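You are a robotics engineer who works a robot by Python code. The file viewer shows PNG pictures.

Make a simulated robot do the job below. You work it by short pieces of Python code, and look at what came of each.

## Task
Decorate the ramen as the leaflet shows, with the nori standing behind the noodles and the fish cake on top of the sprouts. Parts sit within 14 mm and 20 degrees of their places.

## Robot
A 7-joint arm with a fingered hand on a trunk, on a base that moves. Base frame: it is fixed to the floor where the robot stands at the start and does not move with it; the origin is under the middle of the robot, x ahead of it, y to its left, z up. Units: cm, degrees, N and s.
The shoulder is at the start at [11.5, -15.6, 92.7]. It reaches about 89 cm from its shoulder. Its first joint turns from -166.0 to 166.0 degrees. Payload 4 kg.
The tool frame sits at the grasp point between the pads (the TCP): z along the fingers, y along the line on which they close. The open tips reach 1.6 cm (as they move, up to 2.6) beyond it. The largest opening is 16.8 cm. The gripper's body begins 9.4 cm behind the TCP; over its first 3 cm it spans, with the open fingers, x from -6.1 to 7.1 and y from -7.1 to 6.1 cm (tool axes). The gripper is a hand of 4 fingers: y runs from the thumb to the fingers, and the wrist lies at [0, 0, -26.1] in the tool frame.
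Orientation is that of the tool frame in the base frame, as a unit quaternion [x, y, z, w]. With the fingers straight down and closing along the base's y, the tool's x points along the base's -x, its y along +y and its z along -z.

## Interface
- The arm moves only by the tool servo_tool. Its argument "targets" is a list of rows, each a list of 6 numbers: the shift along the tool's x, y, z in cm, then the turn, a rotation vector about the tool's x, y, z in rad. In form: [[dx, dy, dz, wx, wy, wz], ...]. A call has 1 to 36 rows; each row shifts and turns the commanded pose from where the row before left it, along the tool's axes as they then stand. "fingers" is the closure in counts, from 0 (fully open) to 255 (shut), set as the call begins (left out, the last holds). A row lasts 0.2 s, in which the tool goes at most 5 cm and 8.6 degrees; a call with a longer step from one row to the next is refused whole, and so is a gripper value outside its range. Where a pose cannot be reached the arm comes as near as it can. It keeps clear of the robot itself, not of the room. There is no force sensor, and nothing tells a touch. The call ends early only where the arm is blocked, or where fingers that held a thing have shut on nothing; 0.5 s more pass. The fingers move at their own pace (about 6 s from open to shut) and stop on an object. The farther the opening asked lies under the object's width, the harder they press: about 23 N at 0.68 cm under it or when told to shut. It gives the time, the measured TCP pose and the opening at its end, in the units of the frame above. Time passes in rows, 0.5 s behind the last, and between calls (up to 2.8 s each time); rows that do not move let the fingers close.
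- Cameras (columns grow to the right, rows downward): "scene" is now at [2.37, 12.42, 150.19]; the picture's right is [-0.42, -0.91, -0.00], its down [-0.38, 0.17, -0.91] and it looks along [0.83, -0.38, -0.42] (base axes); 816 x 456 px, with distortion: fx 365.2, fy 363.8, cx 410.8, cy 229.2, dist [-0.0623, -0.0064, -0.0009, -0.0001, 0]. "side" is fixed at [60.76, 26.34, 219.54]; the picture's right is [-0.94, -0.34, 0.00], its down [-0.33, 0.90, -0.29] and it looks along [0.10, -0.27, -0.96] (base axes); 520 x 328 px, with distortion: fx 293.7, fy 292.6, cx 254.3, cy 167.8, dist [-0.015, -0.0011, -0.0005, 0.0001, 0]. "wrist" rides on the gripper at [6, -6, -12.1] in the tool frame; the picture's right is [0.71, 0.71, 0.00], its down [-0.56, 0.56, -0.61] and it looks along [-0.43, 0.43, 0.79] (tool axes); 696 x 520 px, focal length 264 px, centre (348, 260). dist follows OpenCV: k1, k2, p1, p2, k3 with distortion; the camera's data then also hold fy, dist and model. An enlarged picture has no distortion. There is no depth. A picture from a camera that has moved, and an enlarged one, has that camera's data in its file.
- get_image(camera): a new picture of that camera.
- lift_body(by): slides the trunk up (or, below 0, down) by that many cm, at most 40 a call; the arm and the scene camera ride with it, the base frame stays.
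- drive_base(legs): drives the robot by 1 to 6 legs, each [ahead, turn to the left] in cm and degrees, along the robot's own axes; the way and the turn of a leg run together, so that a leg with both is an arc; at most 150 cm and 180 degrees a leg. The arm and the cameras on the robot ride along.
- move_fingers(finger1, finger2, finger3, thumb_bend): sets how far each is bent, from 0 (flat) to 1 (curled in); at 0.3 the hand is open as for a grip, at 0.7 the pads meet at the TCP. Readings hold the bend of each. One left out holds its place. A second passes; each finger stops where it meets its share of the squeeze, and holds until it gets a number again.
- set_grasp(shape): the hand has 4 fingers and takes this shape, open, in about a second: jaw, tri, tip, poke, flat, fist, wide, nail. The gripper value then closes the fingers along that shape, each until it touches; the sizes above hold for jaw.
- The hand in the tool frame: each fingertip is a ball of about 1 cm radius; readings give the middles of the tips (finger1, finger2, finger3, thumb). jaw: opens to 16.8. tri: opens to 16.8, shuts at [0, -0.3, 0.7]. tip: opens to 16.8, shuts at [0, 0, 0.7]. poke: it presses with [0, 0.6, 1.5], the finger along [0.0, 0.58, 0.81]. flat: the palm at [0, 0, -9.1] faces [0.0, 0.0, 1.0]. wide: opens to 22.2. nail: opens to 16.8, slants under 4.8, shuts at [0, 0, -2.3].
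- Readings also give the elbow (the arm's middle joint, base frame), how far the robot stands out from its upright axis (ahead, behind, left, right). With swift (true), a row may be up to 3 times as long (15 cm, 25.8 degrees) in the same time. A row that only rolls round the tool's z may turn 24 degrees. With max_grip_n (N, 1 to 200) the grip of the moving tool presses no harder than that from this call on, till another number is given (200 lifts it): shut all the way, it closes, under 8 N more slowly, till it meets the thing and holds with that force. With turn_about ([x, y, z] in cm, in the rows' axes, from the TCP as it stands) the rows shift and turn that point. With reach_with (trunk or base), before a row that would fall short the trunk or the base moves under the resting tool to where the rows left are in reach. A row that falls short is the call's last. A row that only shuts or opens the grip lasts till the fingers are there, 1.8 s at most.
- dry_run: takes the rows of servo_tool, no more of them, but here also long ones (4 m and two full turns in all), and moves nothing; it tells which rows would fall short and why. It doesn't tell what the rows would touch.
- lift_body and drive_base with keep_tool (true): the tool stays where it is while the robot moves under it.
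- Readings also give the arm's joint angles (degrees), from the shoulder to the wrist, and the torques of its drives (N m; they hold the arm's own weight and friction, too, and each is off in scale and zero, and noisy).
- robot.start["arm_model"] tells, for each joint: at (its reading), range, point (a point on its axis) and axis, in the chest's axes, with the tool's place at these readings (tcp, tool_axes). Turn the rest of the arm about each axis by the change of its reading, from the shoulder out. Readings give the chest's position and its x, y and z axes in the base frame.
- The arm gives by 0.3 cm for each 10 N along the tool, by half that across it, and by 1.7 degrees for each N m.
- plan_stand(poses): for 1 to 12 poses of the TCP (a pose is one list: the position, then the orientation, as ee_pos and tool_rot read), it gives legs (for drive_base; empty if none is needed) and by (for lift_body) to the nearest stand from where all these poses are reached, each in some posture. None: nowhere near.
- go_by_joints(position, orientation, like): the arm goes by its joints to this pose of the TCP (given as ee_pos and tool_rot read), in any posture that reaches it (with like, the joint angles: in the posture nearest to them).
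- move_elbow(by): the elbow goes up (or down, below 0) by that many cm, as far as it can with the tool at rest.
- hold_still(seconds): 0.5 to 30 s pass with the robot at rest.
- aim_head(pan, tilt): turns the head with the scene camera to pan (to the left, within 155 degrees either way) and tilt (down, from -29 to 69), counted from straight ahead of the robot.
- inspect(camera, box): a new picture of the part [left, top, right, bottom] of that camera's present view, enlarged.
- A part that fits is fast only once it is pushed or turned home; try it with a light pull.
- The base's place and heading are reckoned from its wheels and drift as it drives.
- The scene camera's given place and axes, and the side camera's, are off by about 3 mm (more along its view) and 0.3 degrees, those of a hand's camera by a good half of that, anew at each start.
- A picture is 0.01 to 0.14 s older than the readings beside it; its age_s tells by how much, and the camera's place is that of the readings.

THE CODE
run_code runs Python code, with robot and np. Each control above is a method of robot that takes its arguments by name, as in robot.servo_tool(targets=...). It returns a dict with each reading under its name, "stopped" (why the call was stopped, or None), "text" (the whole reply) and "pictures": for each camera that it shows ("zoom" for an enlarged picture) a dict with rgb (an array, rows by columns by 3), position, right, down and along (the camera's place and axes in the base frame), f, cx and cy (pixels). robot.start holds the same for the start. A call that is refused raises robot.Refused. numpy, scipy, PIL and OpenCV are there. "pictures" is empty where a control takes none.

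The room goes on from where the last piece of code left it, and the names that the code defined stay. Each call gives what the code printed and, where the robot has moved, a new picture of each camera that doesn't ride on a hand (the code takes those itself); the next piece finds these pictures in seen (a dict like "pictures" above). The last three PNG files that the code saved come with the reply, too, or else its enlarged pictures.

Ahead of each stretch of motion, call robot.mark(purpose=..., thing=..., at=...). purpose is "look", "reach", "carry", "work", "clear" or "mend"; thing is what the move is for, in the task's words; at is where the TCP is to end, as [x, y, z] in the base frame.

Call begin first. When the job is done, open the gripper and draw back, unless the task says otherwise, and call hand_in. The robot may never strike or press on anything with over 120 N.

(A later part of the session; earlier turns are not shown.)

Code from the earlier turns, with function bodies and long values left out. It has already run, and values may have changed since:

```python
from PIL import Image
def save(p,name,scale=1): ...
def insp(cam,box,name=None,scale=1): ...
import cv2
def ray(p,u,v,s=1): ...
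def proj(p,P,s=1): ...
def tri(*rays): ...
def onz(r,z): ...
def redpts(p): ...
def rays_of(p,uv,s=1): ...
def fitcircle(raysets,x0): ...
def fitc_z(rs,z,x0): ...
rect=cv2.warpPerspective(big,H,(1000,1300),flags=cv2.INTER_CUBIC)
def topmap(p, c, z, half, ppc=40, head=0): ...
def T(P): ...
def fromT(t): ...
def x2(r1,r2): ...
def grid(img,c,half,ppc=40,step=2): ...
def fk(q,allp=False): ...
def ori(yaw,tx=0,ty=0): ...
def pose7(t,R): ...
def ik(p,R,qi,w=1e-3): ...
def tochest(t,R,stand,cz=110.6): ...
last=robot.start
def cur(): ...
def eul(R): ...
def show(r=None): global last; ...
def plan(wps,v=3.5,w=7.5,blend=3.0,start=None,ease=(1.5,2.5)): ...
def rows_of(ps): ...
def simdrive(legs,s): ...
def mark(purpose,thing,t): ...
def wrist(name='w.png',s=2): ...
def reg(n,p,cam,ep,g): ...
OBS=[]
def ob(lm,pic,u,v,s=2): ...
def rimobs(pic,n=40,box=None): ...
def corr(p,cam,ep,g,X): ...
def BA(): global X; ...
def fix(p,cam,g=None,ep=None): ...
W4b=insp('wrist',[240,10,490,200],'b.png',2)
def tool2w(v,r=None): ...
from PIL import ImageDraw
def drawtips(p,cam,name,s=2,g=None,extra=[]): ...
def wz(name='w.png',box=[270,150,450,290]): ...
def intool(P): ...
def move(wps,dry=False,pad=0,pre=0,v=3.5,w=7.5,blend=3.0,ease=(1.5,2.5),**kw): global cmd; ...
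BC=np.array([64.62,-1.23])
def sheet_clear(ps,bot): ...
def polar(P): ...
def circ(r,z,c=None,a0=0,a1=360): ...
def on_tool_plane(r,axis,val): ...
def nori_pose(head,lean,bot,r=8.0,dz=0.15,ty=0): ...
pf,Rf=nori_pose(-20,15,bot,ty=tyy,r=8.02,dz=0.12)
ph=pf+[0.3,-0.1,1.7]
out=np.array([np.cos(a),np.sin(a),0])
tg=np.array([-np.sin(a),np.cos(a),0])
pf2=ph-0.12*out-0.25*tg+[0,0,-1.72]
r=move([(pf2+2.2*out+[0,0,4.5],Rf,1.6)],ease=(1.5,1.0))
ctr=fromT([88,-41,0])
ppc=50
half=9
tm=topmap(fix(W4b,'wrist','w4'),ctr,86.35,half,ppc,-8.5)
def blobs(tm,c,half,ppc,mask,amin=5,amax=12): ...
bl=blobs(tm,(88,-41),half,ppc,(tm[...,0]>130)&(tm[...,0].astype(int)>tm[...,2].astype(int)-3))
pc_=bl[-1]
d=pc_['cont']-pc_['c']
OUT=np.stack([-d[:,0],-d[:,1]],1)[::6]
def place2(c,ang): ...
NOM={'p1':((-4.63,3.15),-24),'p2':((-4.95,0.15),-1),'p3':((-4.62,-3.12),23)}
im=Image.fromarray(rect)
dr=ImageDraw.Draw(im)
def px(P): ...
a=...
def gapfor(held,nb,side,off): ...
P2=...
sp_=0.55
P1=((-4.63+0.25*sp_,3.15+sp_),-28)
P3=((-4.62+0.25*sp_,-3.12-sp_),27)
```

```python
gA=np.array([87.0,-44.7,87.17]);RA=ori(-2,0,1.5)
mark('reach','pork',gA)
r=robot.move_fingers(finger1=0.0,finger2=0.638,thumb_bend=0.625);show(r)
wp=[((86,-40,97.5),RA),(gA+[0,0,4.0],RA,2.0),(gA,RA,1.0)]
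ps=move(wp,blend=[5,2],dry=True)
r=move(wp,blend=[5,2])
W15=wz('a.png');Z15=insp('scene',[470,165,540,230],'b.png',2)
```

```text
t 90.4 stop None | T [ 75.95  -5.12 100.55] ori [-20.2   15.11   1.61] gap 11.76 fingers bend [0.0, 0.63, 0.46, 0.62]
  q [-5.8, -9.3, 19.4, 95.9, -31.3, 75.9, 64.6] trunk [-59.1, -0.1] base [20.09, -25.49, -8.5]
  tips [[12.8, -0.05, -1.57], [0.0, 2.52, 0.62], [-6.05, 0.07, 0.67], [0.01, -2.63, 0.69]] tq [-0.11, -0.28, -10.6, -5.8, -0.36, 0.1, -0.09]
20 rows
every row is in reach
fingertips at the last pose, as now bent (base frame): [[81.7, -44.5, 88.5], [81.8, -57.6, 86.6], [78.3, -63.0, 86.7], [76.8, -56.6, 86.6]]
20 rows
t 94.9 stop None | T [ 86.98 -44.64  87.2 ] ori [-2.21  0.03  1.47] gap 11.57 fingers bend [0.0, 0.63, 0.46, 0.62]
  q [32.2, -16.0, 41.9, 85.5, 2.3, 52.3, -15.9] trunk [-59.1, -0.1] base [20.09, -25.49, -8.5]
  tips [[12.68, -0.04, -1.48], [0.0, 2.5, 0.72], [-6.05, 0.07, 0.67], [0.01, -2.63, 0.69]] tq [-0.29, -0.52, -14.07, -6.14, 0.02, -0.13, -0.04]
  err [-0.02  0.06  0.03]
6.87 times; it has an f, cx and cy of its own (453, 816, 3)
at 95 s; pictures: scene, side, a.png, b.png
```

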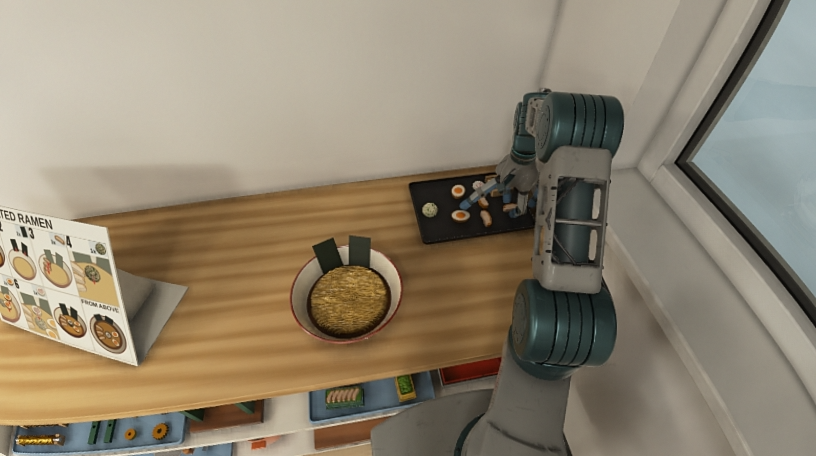

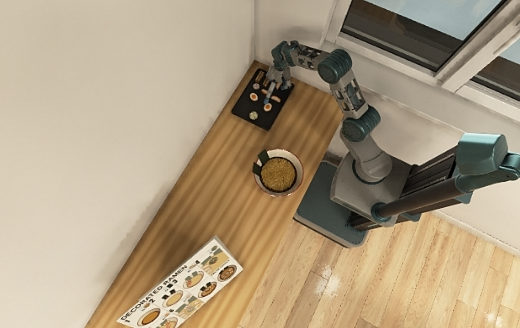

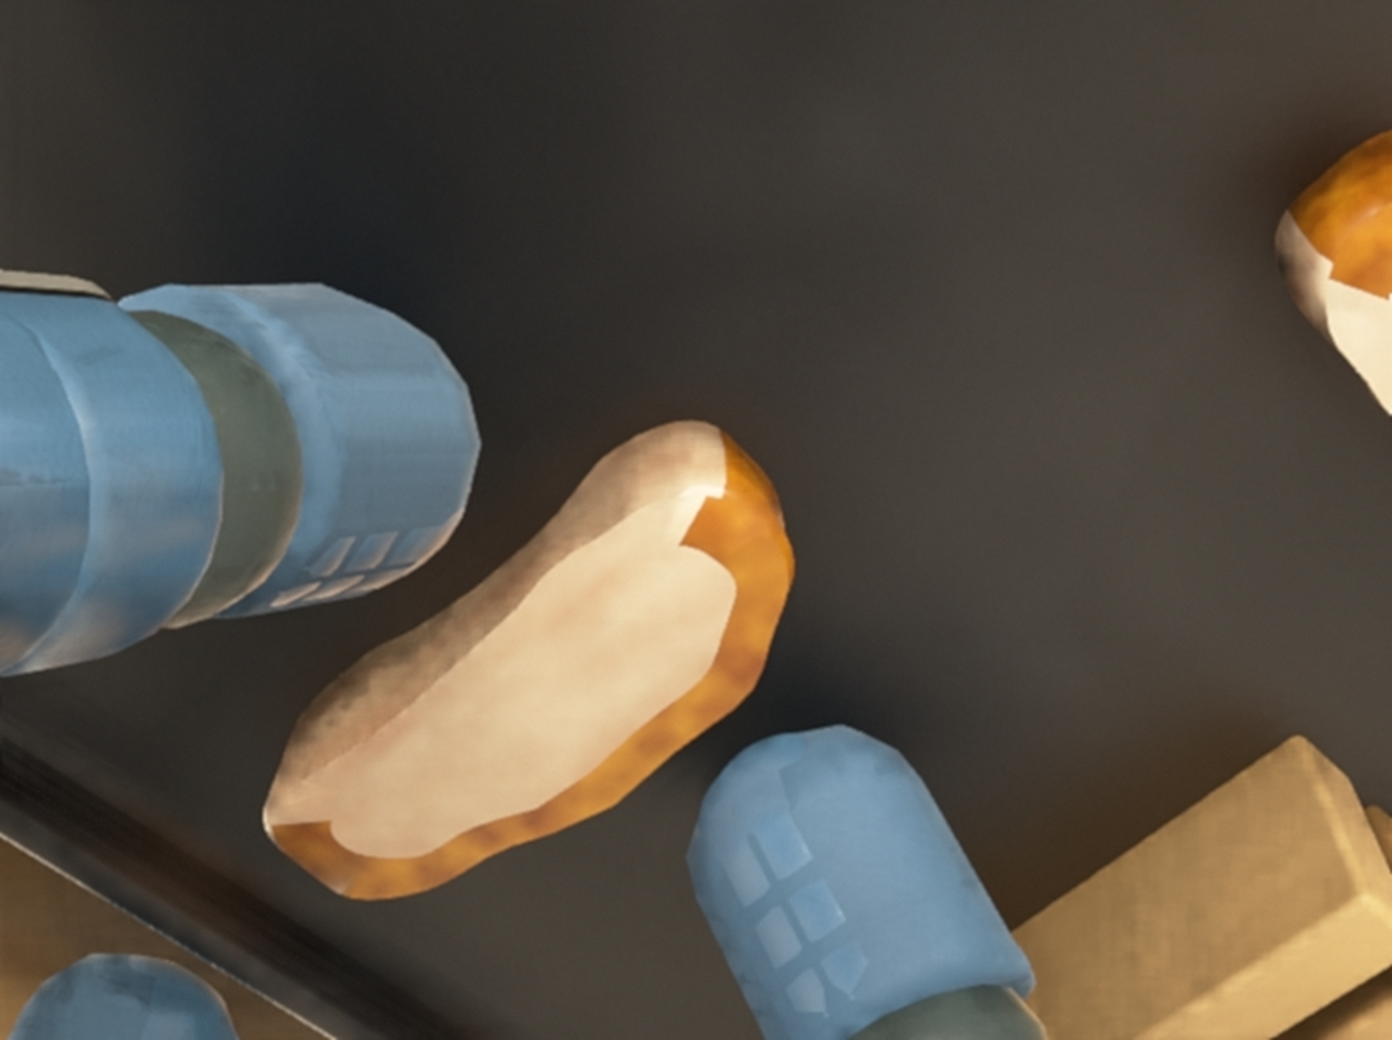

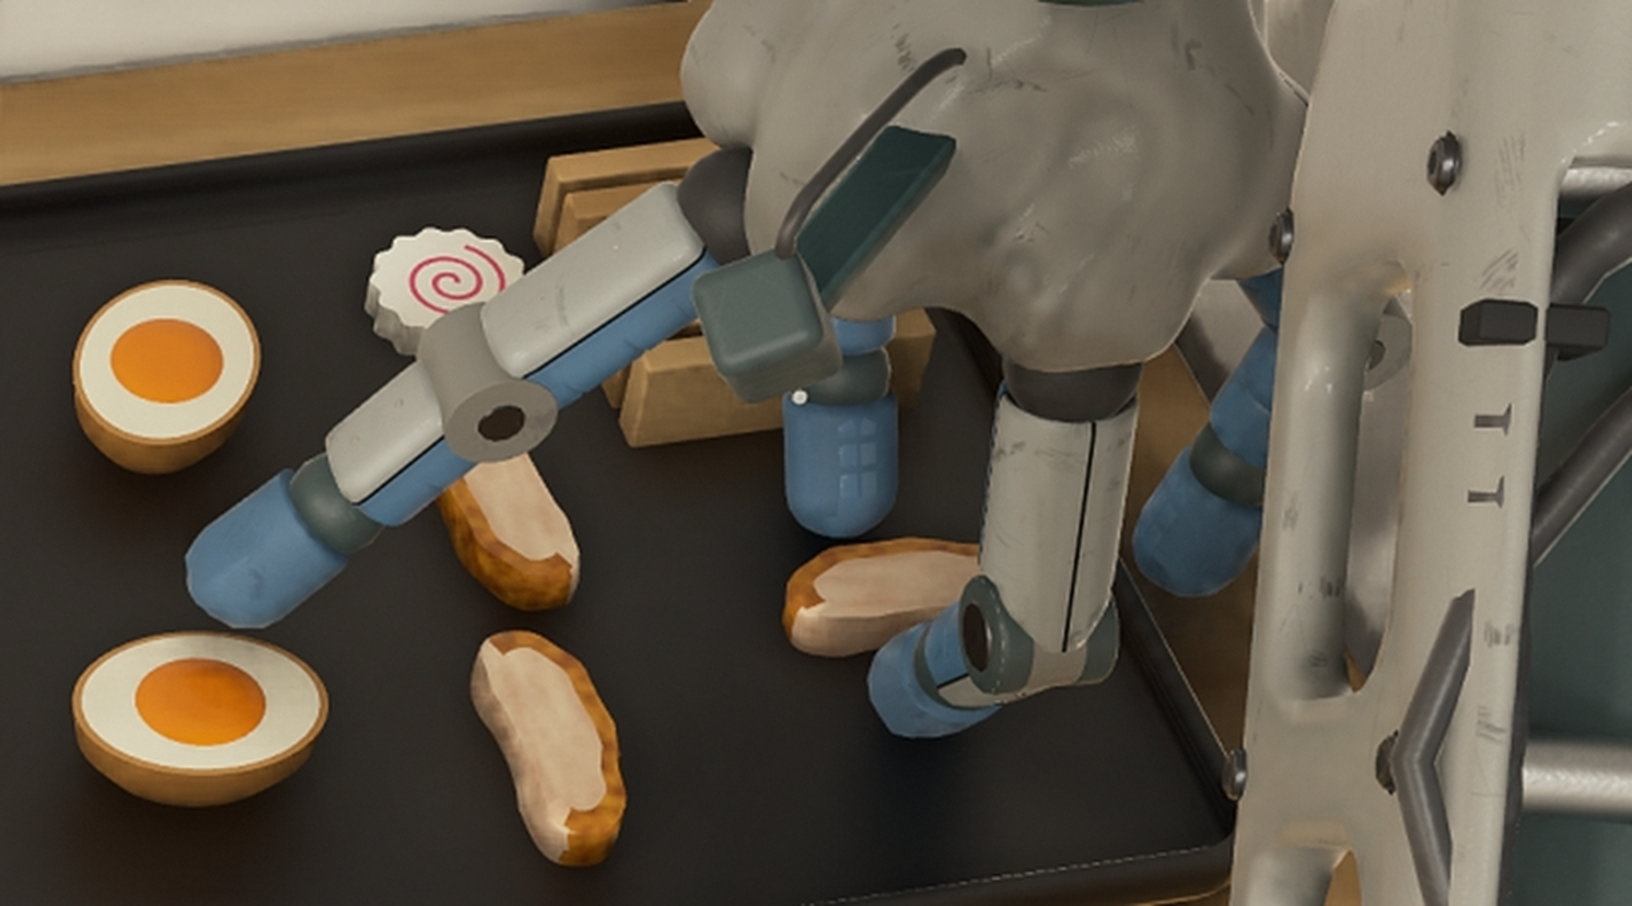

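```python
reg('W15',W15,'wrist',1,'w15');reg('Z15',Z15,'scene',1,'s1')
for lm,d in {'pA1':dict(W15=(680,545),Z15=(824,599)),'r2L':dict(W15=(1349,892)),'r2Lb':dict(W15=(1298,735),Z15=(630,446))}.items():
    for k,uv in d.items(): ob(lm,k,*uv)
BA();print('pA1 in tool',intool(X['pA1']),'floor',intool(X['r2Lb']))
def toolmap(p,z,name,half=6,ppc=70,cam='wrist',outl=[]):
    """view in the tool's x-y plane at tool z: up = +y, left = +x"""
    q=fix(p,cam);n=int(2*half*ppc);u,v=np.meshgrid(np.arange(n),np.arange(n))
    Pt=np.stack([half-u/ppc,half-v/ppc,np.full(u.shape,z,float)],2).reshape(-1,3)
    uv=proj(q,tool2w(Pt)).reshape(n,n,2).astype(np.float32);im=cv2.remap(np.ascontiguousarray(p['rgb']),uv[...,0],uv[...,1],cv2.INTER_CUBIC);raw=im.copy()
    for i in range(-half+1,half):
        for j in range(-half+1,half): cv2.drawMarker(im,(int((half-i)*ppc),int((half-j)*ppc)),(0,255,255) if (i or j) else (255,0,0),cv2.MARKER_CROSS,7 if(i or j) else 20)
    for t in last['fingertips']: cv2.circle(im,(int((half-t[0])*ppc),int((half-t[1])*ppc)),int(0.9*ppc),(255,0,0),1)
    if name: Image.fromarray(im).save(name)
    return raw
toolmap(W15,0.75,'a.png');drawtips(Z15,'scene','b.png',g='s1')
```

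```text
out r2L Zt 2.6 0.13
  out r2L Z5 2.3 0.12
  out r2L W15 3.4 0.04
  out r2Lb W15 3.0 0.04
scene [-0.01 -0.47  0.04] [-0.01 -0.06  0.09]
side [-0.04  0.08 -0.36] [-0.08 -0.08 -0.08]
wrist [-0.03 -0.08  0.11] [-0.11  0.03  0.1 ]
drift [0.7  0.28] 0.05848149425197336
eggA [ 94.58 -32.59  87.13] [0.12 0.11 0.18]
eggB [ 85.61 -30.88  87.09] [0.13 0.12 0.2 ]
fish [ 96.79 -39.29  86.13] [0.13 0.11 0.19]
n1L [ 97.64 -42.41  92.4 ] [0.16 0.15 0.21]
n1R [ 97.53 -47.13  92.46] [0.13 0.14 0.19]
n2L [ 92.98 -42.35  92.52] [0.12 0.11 0.18]
n2R [ 93.02 -47.16  92.46] [0.12 0.12 0.18]
pA1 [ 86.67 -43.6   86.41] [0.11 0.11 0.18]
pB1 [ 88.75 -38.95  86.43] [0.12 0.11 0.18]
pC1 [ 82.4  -37.23  86.38] [0.11 0.11 0.18]
pC2 [ 86.38 -37.1   86.42] [0.11 0.11 0.18]
r1L [ 96.83 -41.8   87.37] [0.13 0.12 0.2 ]
r1Lb [ 96.88 -41.77  85.31] [0.12 0.12 0.19]
r2L [ 92.34 -41.82  87.4 ] [0.12 0.11 0.18]
r2Lb [ 92.29 -41.75  85.42] [0.12 0.11 0.18]
r2R [ 92.3  -47.68  87.56] [0.14 0.15 0.21]
spiral [ 97.77 -39.89  86.13] [0.13 0.11 0.19]
tFR [ 50.22 -54.25  84.66] [0.12 0.19 0.23]
rim [64.64 -1.19 93.58] 10.999554019837156 [0.12 0.11 0.18 0.03]
pA1 in tool [ 1.05 -0.35  0.76] floor [3.14 5.19 1.7 ]
at 95 s; pictures: a.png, b.png
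```

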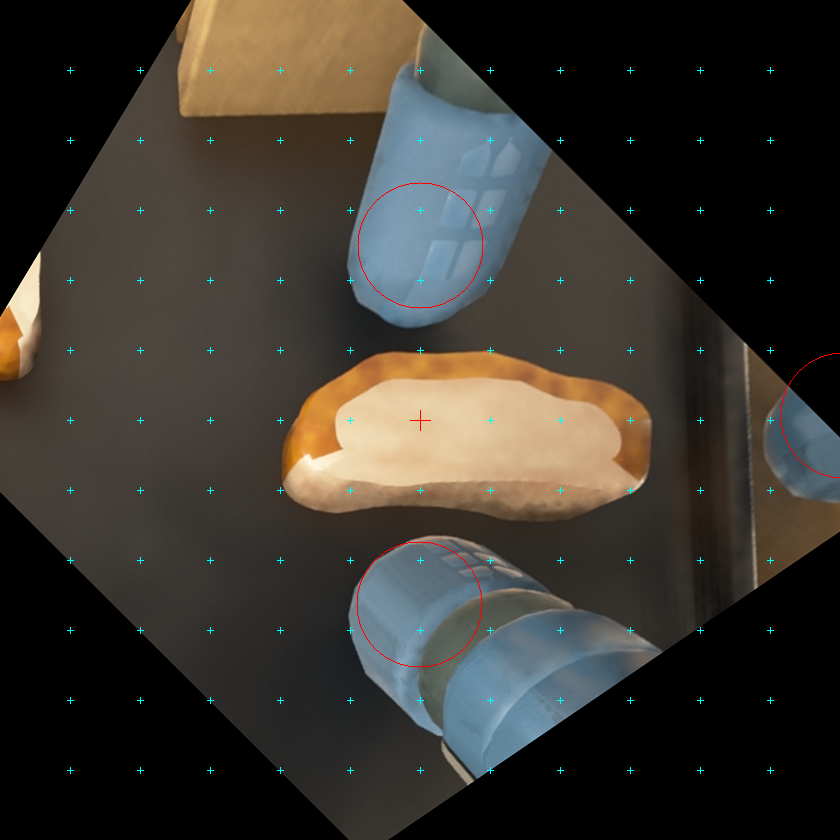

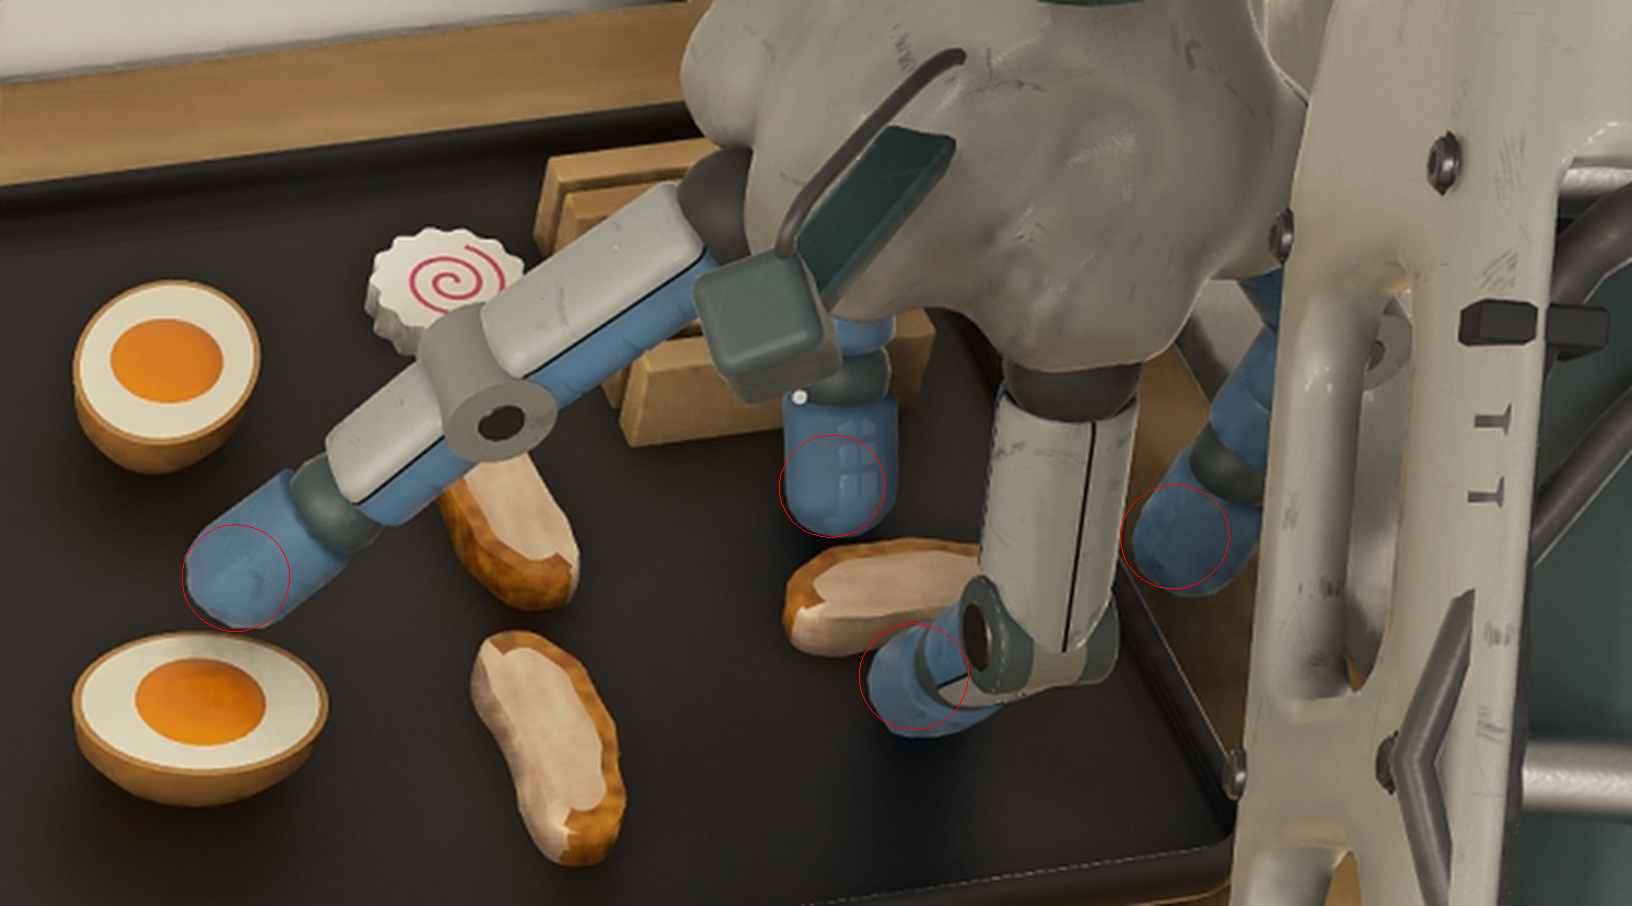

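```python
OBS[:]=[o for o in OBS if not(o[0]=='r2L' and o[1]=='W15')]
gA=gA+[0,0,-0.17]
r=move([(gA,RA)],v=1)
r=robot.move_fingers(finger2=0.72,thumb_bend=0.665);show(r)
r=robot.move_fingers(finger2=0.73,thumb_bend=0.73);show(r)
W16=wz('a.png');toolmap(W16,0.6,'b.png')
BA()
```

```text
1 rows
t 95.2 stop None | T [ 87.03 -44.66  87.17] ori [-2.21 -0.06  1.54] gap 11.57 fingers bend [0.0, 0.63, 0.46, 0.62]
  q [32.2, -16.0, 41.9, 85.5, 2.2, 52.2, -15.9] trunk [-59.1, -0.1] base [20.09, -25.49, -8.5]
  tips [[12.68, -0.04, -1.48], [0.0, 2.37, 0.68], [-6.05, 0.07, 0.67], [0.01, -2.63, 0.69]] tq [-0.09, -0.28, -13.15, -5.0, -0.06, -0.02, -0.05]
  err [0.03 0.04 0.17]
t 96.4 stop None | T [ 87.   -44.65  87.15] ori [-2.21  0.03  1.47] gap 11.43 fingers bend [0.0, 0.64, 0.46, 0.67]
  q [32.2, -16.0, 42.0, 85.4, 2.3, 52.3, -15.9] trunk [-59.1, -0.1] base [20.09, -25.49, -8.5]
  tips [[12.68, -0.04, -1.48], [0.0, 2.24, 0.71], [-6.05, 0.07, 0.67], [0.02, -1.48, 0.62]] tq [-0.06, -0.54, -13.65, -5.01, -0.11, -0.06, -0.05]
t 97.4 stop None | T [ 86.97 -44.66  87.21] ori [-2.21 -0.06  1.54] gap 11.42 fingers bend [0.0, 0.64, 0.46, 0.69]
  q [32.3, -16.0, 41.8, 85.6, 2.2, 52.2, -15.9] trunk [-59.1, -0.1] base [20.09, -25.49, -8.5]
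  tips [[12.68, -0.04, -1.48], [0.0, 2.24, 0.71], [-6.05, 0.07, 0.67], [-0.02, -1.28, 0.76]] tq [-0.38, -0.44, -12.81, -5.22, 0.0, -0.05, -0.08]
scene [-0.01 -0.5   0.07] [-0.01 -0.05  0.08]
side [-0.03  0.08 -0.27] [-0.08 -0.06 -0.07]
wrist [-0.03 -0.08  0.1 ] [-0.12  0.02  0.09]
drift [0.74 0.27] 0.07226619194724625
eggA [ 94.54 -32.59  87.2 ] [0.12 0.11 0.18]
eggB [ 85.58 -30.87  87.18] [0.13 0.12 0.2 ]
fish [ 96.74 -39.27  86.22] [0.13 0.11 0.19]
n1L [ 97.59 -42.38  92.49] [0.16 0.15 0.2 ]
n1R [ 97.47 -47.08  92.55] [0.13 0.14 0.19]
n2L [ 92.93 -42.32  92.61] [0.12 0.11 0.18]
n2R [ 92.98 -47.11  92.54] [0.12 0.13 0.18]
pA1 [ 86.63 -43.58  86.49] [0.11 0.11 0.18]
pB1 [ 88.72 -38.93  86.51] [0.12 0.11 0.18]
pC1 [ 82.38 -37.22  86.45] [0.11 0.11 0.18]
pC2 [ 86.36 -37.09  86.5 ] [0.11 0.11 0.18]
r1L [ 96.78 -41.77  87.46] [0.13 0.12 0.2 ]
r1Lb [ 96.83 -41.74  85.4 ] [0.12 0.12 0.19]
r2L [ 92.26 -41.74  87.64] [0.12 0.11 0.18]
r2Lb [ 92.27 -41.76  85.44] [0.12 0.11 0.18]
r2R [ 92.26 -47.65  87.65] [0.14 0.15 0.2 ]
spiral [ 97.72 -39.87  86.22] [0.13 0.11 0.19]
tFR [ 50.24 -54.23  84.76] [0.12 0.19 0.23]
rim [64.63 -1.22 93.65] 10.986965008849175 [0.12 0.11 0.18 0.03]
at 97 s; pictures: scene, side, a.png, b.png
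```

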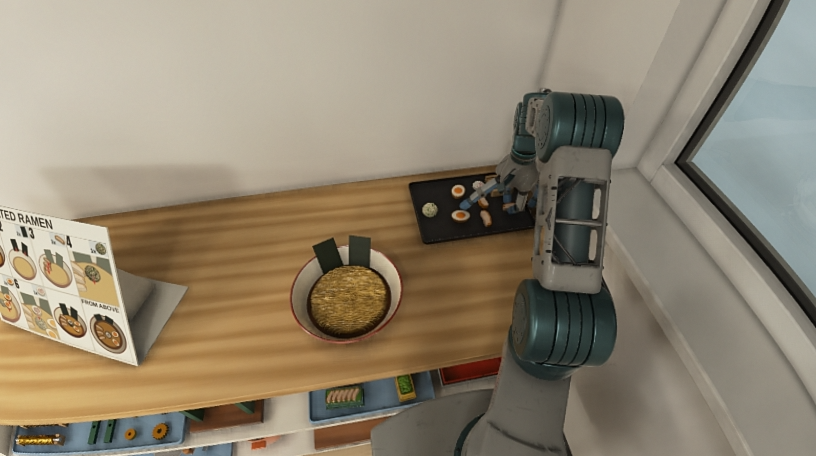

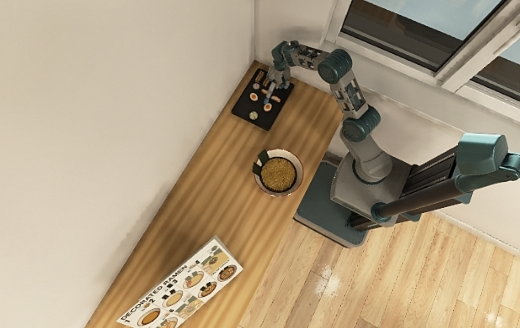

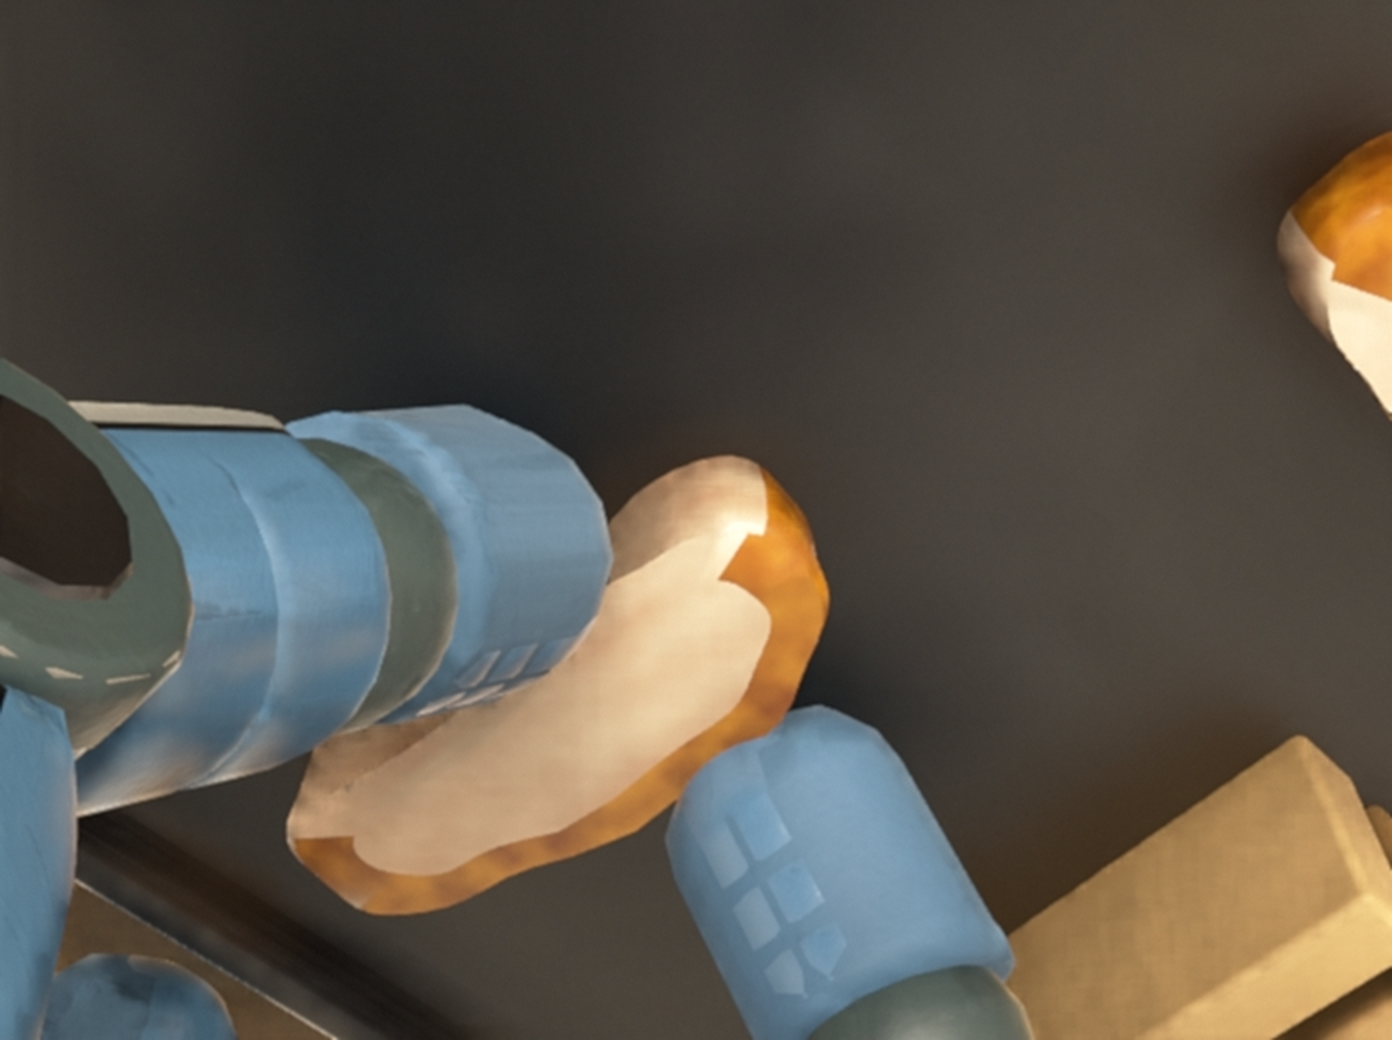

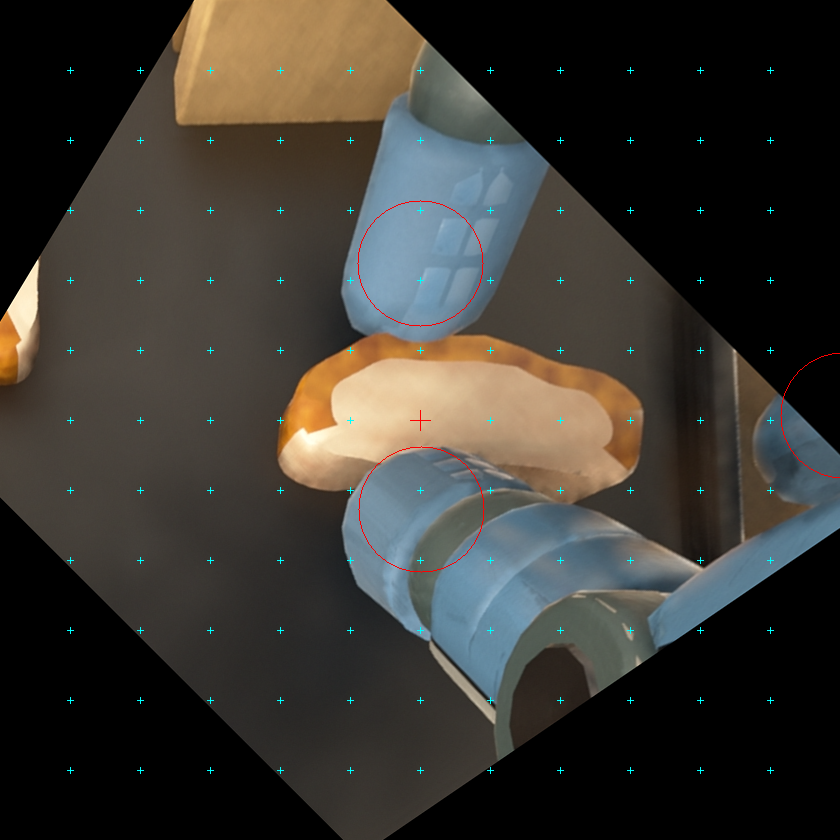

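```python
gA=gA+[0,0,0.28]
r=move([(gA,RA)],v=1)
r=robot.move_fingers(finger2=0.73,thumb_bend=0.72);show(r)
W16=wz('a.png');toolmap(W16,0.7,'b.png')
```

```text
2 rows
t 98.2 stop None | T [ 87.03 -44.69  87.45] ori [-2.21  0.03  1.47] gap 11.42 fingers bend [0.0, 0.64, 0.46, 0.69]
  q [32.2, -16.0, 41.8, 85.3, 2.3, 52.6, -16.0] trunk [-59.1, -0.1] base [20.09, -25.49, -8.5]
  tips [[12.68, -0.04, -1.48], [0.06, 2.19, 0.83], [-6.05, 0.07, 0.67], [-0.01, -1.21, 0.72]] tq [-0.49, -0.09, -13.82, -6.03, 0.12, 0.04, -0.1]
  err [0.03 0.01 0.17]
t 99.1 stop None | T [ 87.01 -44.8   87.37] ori [-2.21 -0.06  1.54] gap 11.34 fingers bend [0.0, 0.62, 0.46, 0.7]
  q [32.2, -16.0, 41.7, 85.4, 2.3, 52.6, -16.0] trunk [-59.1, -0.1] base [20.09, -25.49, -8.5]
  tips [[12.68, -0.04, -1.48], [-0.01, 2.57, 0.87], [-6.05, 0.07, 0.67], [0.04, -0.87, 0.64]] tq [-0.29, -0.46, -13.88, -5.64, -0.05, -0.39, -0.07]
at 99 s; pictures: scene, side, a.png, b.png
```

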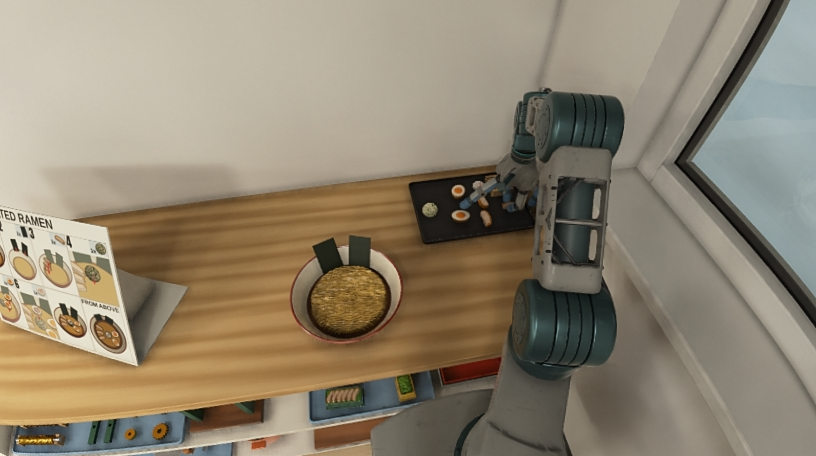

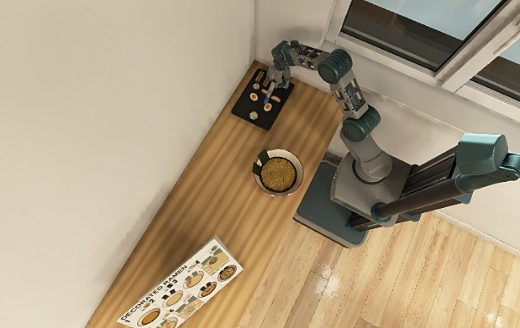

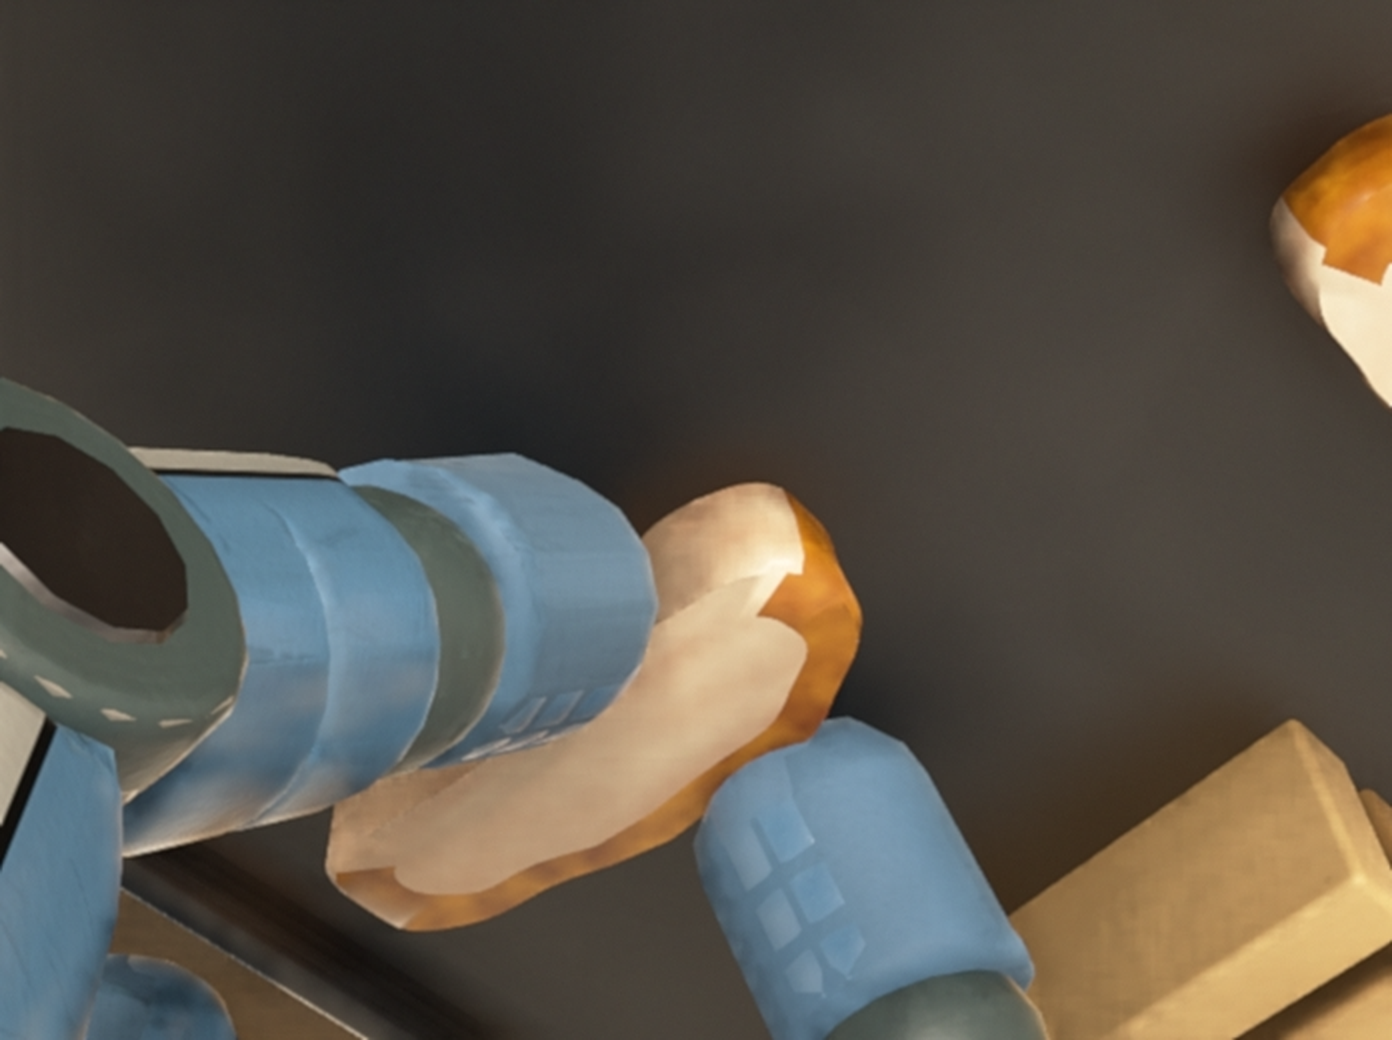

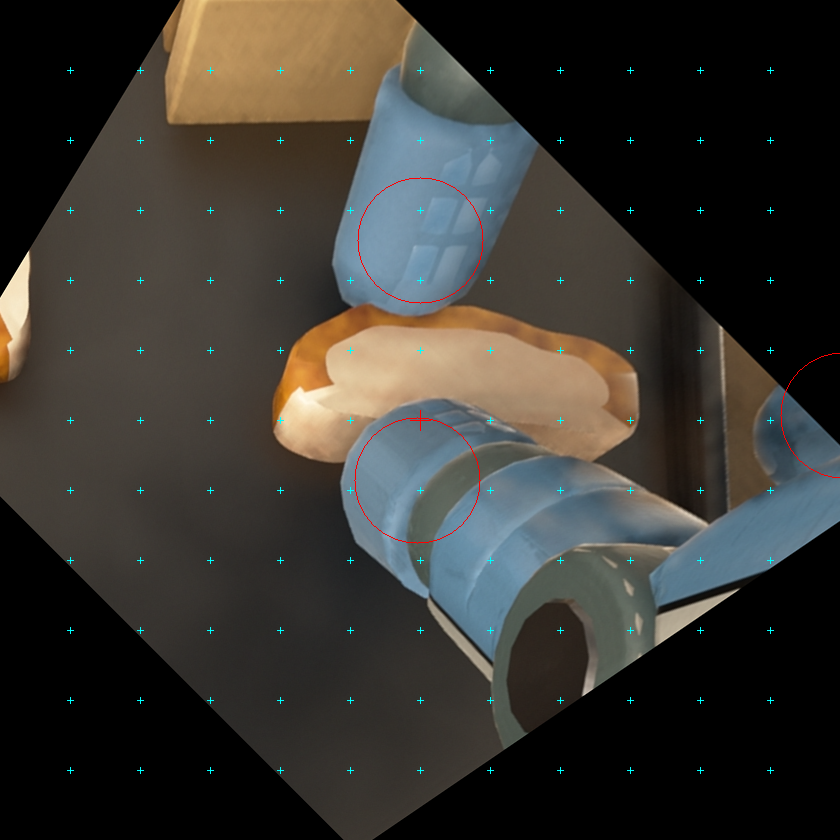

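```python
Z16=insp('scene',[485,180,540,225],'b.png',2);S16=insp('side',[255,68,300,102],'c.png',3);W16b=wz('a.png')
fW=fix(W16b,'wrist')
print(on_tool_plane(ray(fW,759,615,2),0,1.15))
```

```text
9.94 times; it has an f, cx and cy of its own (453, 816, 3)
9.55 times; it has an f, cx and cy of its own (327, 520, 3)
[1.15 0.67 0.97]
at 99 s; pictures: b.png, c.png, a.png
```

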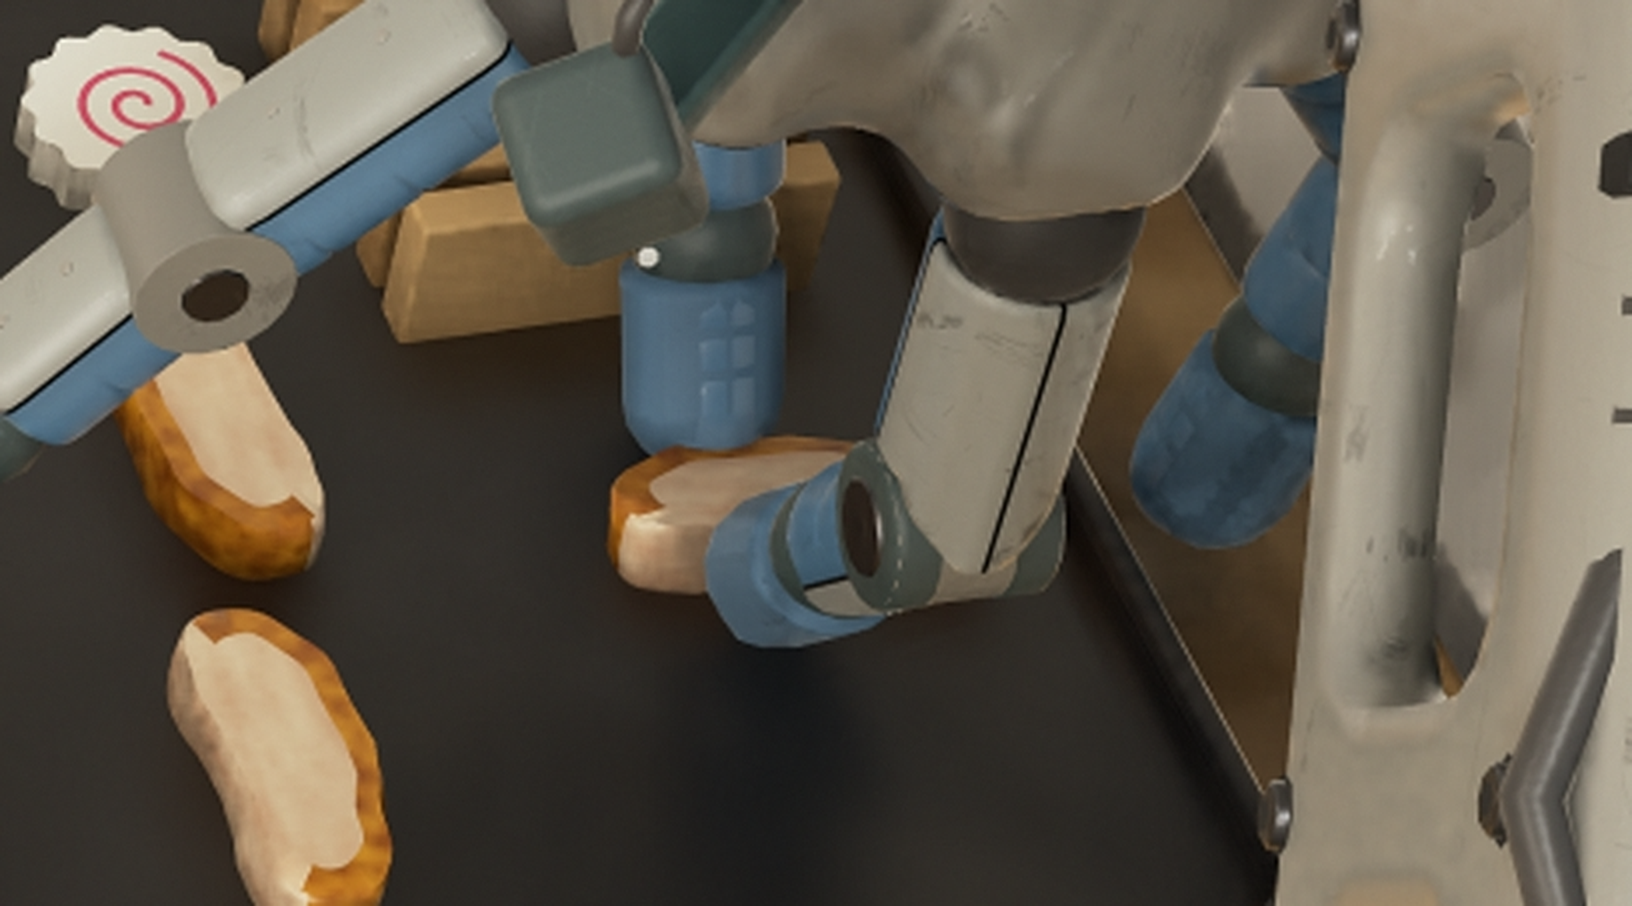

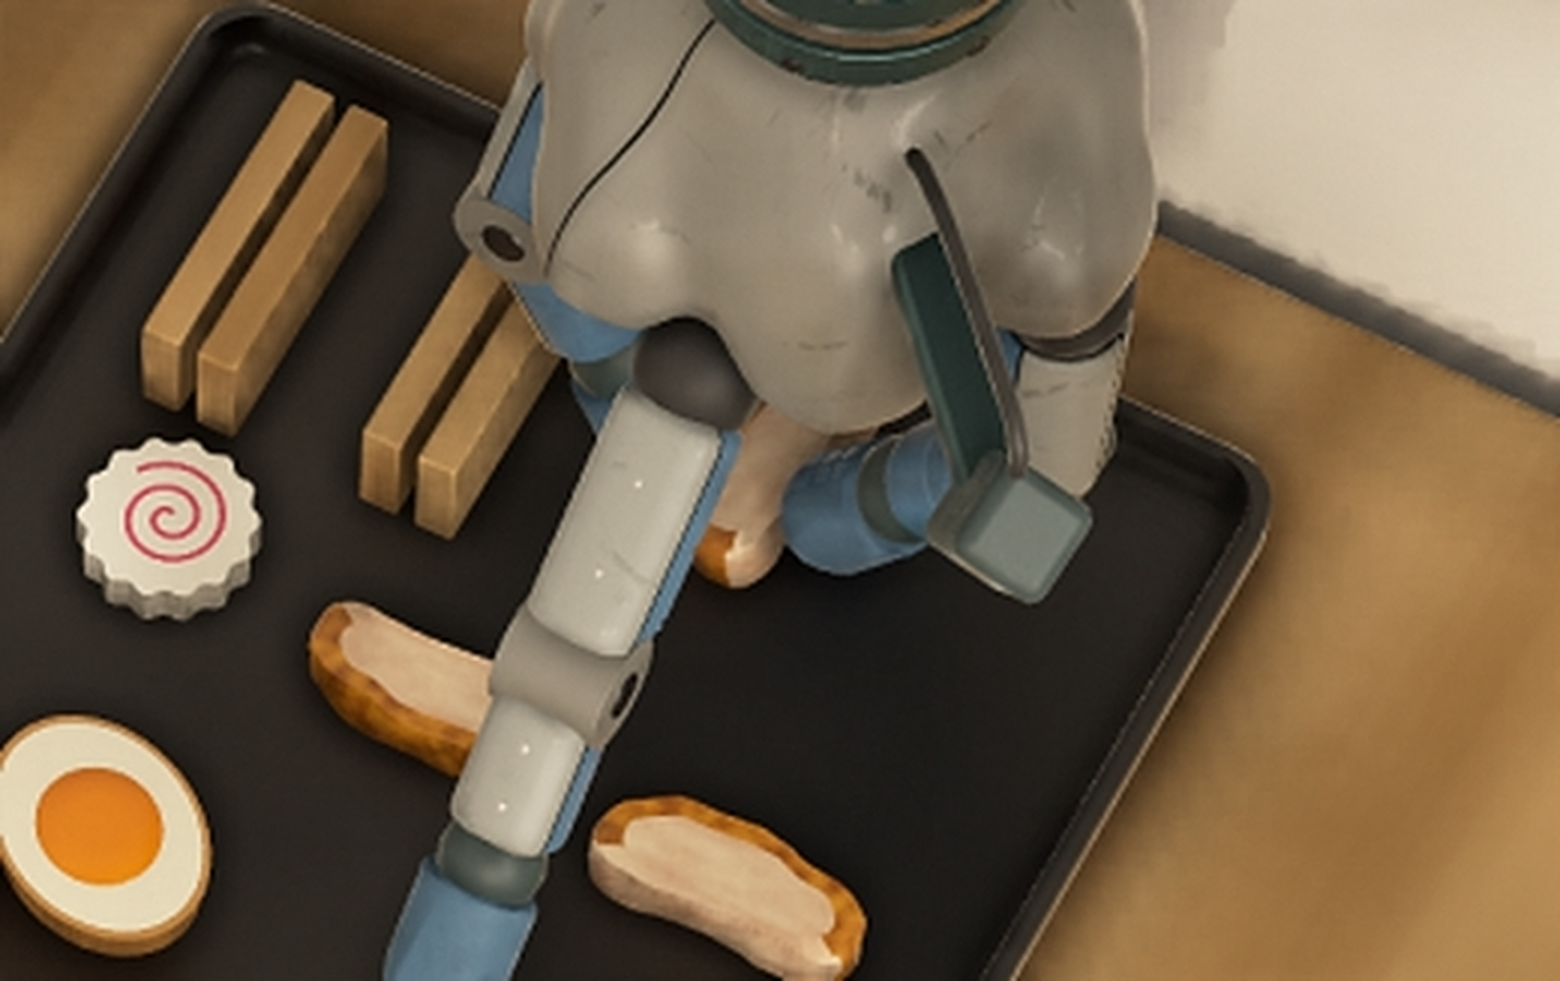

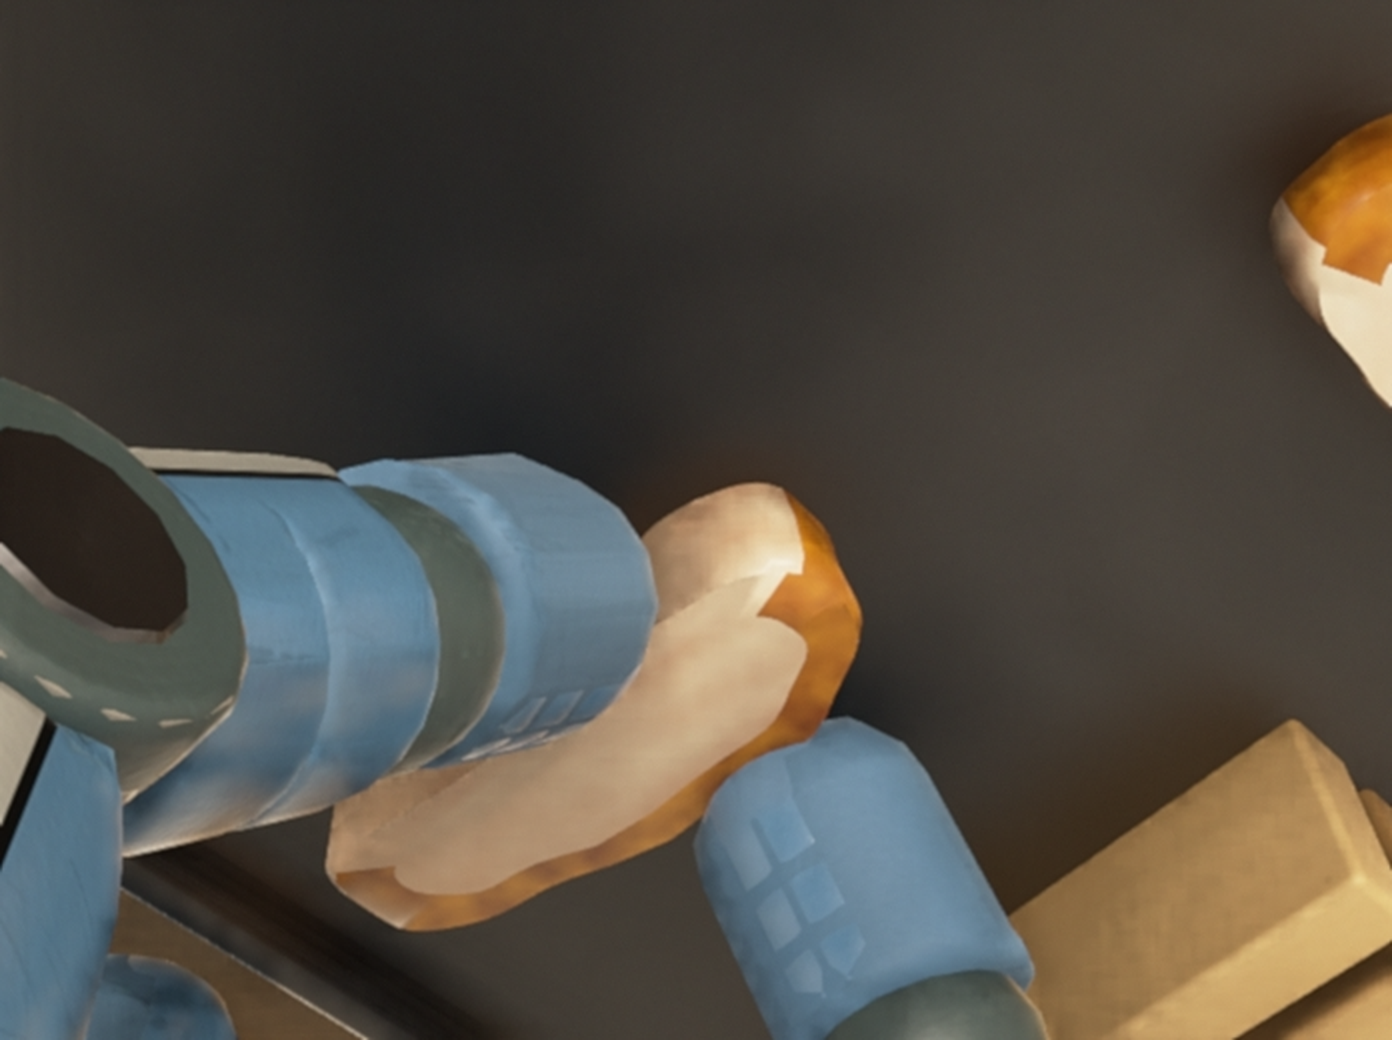

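```python
def uv2t(u,v,z): return np.array([BC[0]+v,BC[1]-u,z])
mark('carry','pork',uv2t(-5.7,-0.6,93))
r=move([(gA+[0,0,1.6],RA)],v=0.6)
W17=wz('a.png');toolmap(W17,0.9,'b.png');Z17=insp('scene',[485,180,540,225],'c.png',2)
```

```text
5 rows
t 100.5 stop None | T [ 86.91 -44.71  89.07] ori [-2.21 -0.06  1.54] gap 11.33 fingers bend [0.0, 0.61, 0.46, 0.7]
  q [32.1, -15.9, 39.9, 85.0, 2.4, 54.8, -16.1] trunk [-59.1, -0.1] base [20.09, -25.49, -8.5]
  tips [[12.68, -0.04, -1.48], [0.03, 2.64, 1.07], [-6.05, 0.07, 0.67], [0.01, -0.71, 0.66]] tq [-0.38, -0.38, -14.06, -6.2, 0.05, 0.02, -0.07]
  err [-0.09 -0.01  0.19]
9.94 times; it has an f, cx and cy of its own (453, 816, 3)
at 101 s; pictures: scene, side, a.png, b.png, c.png
```

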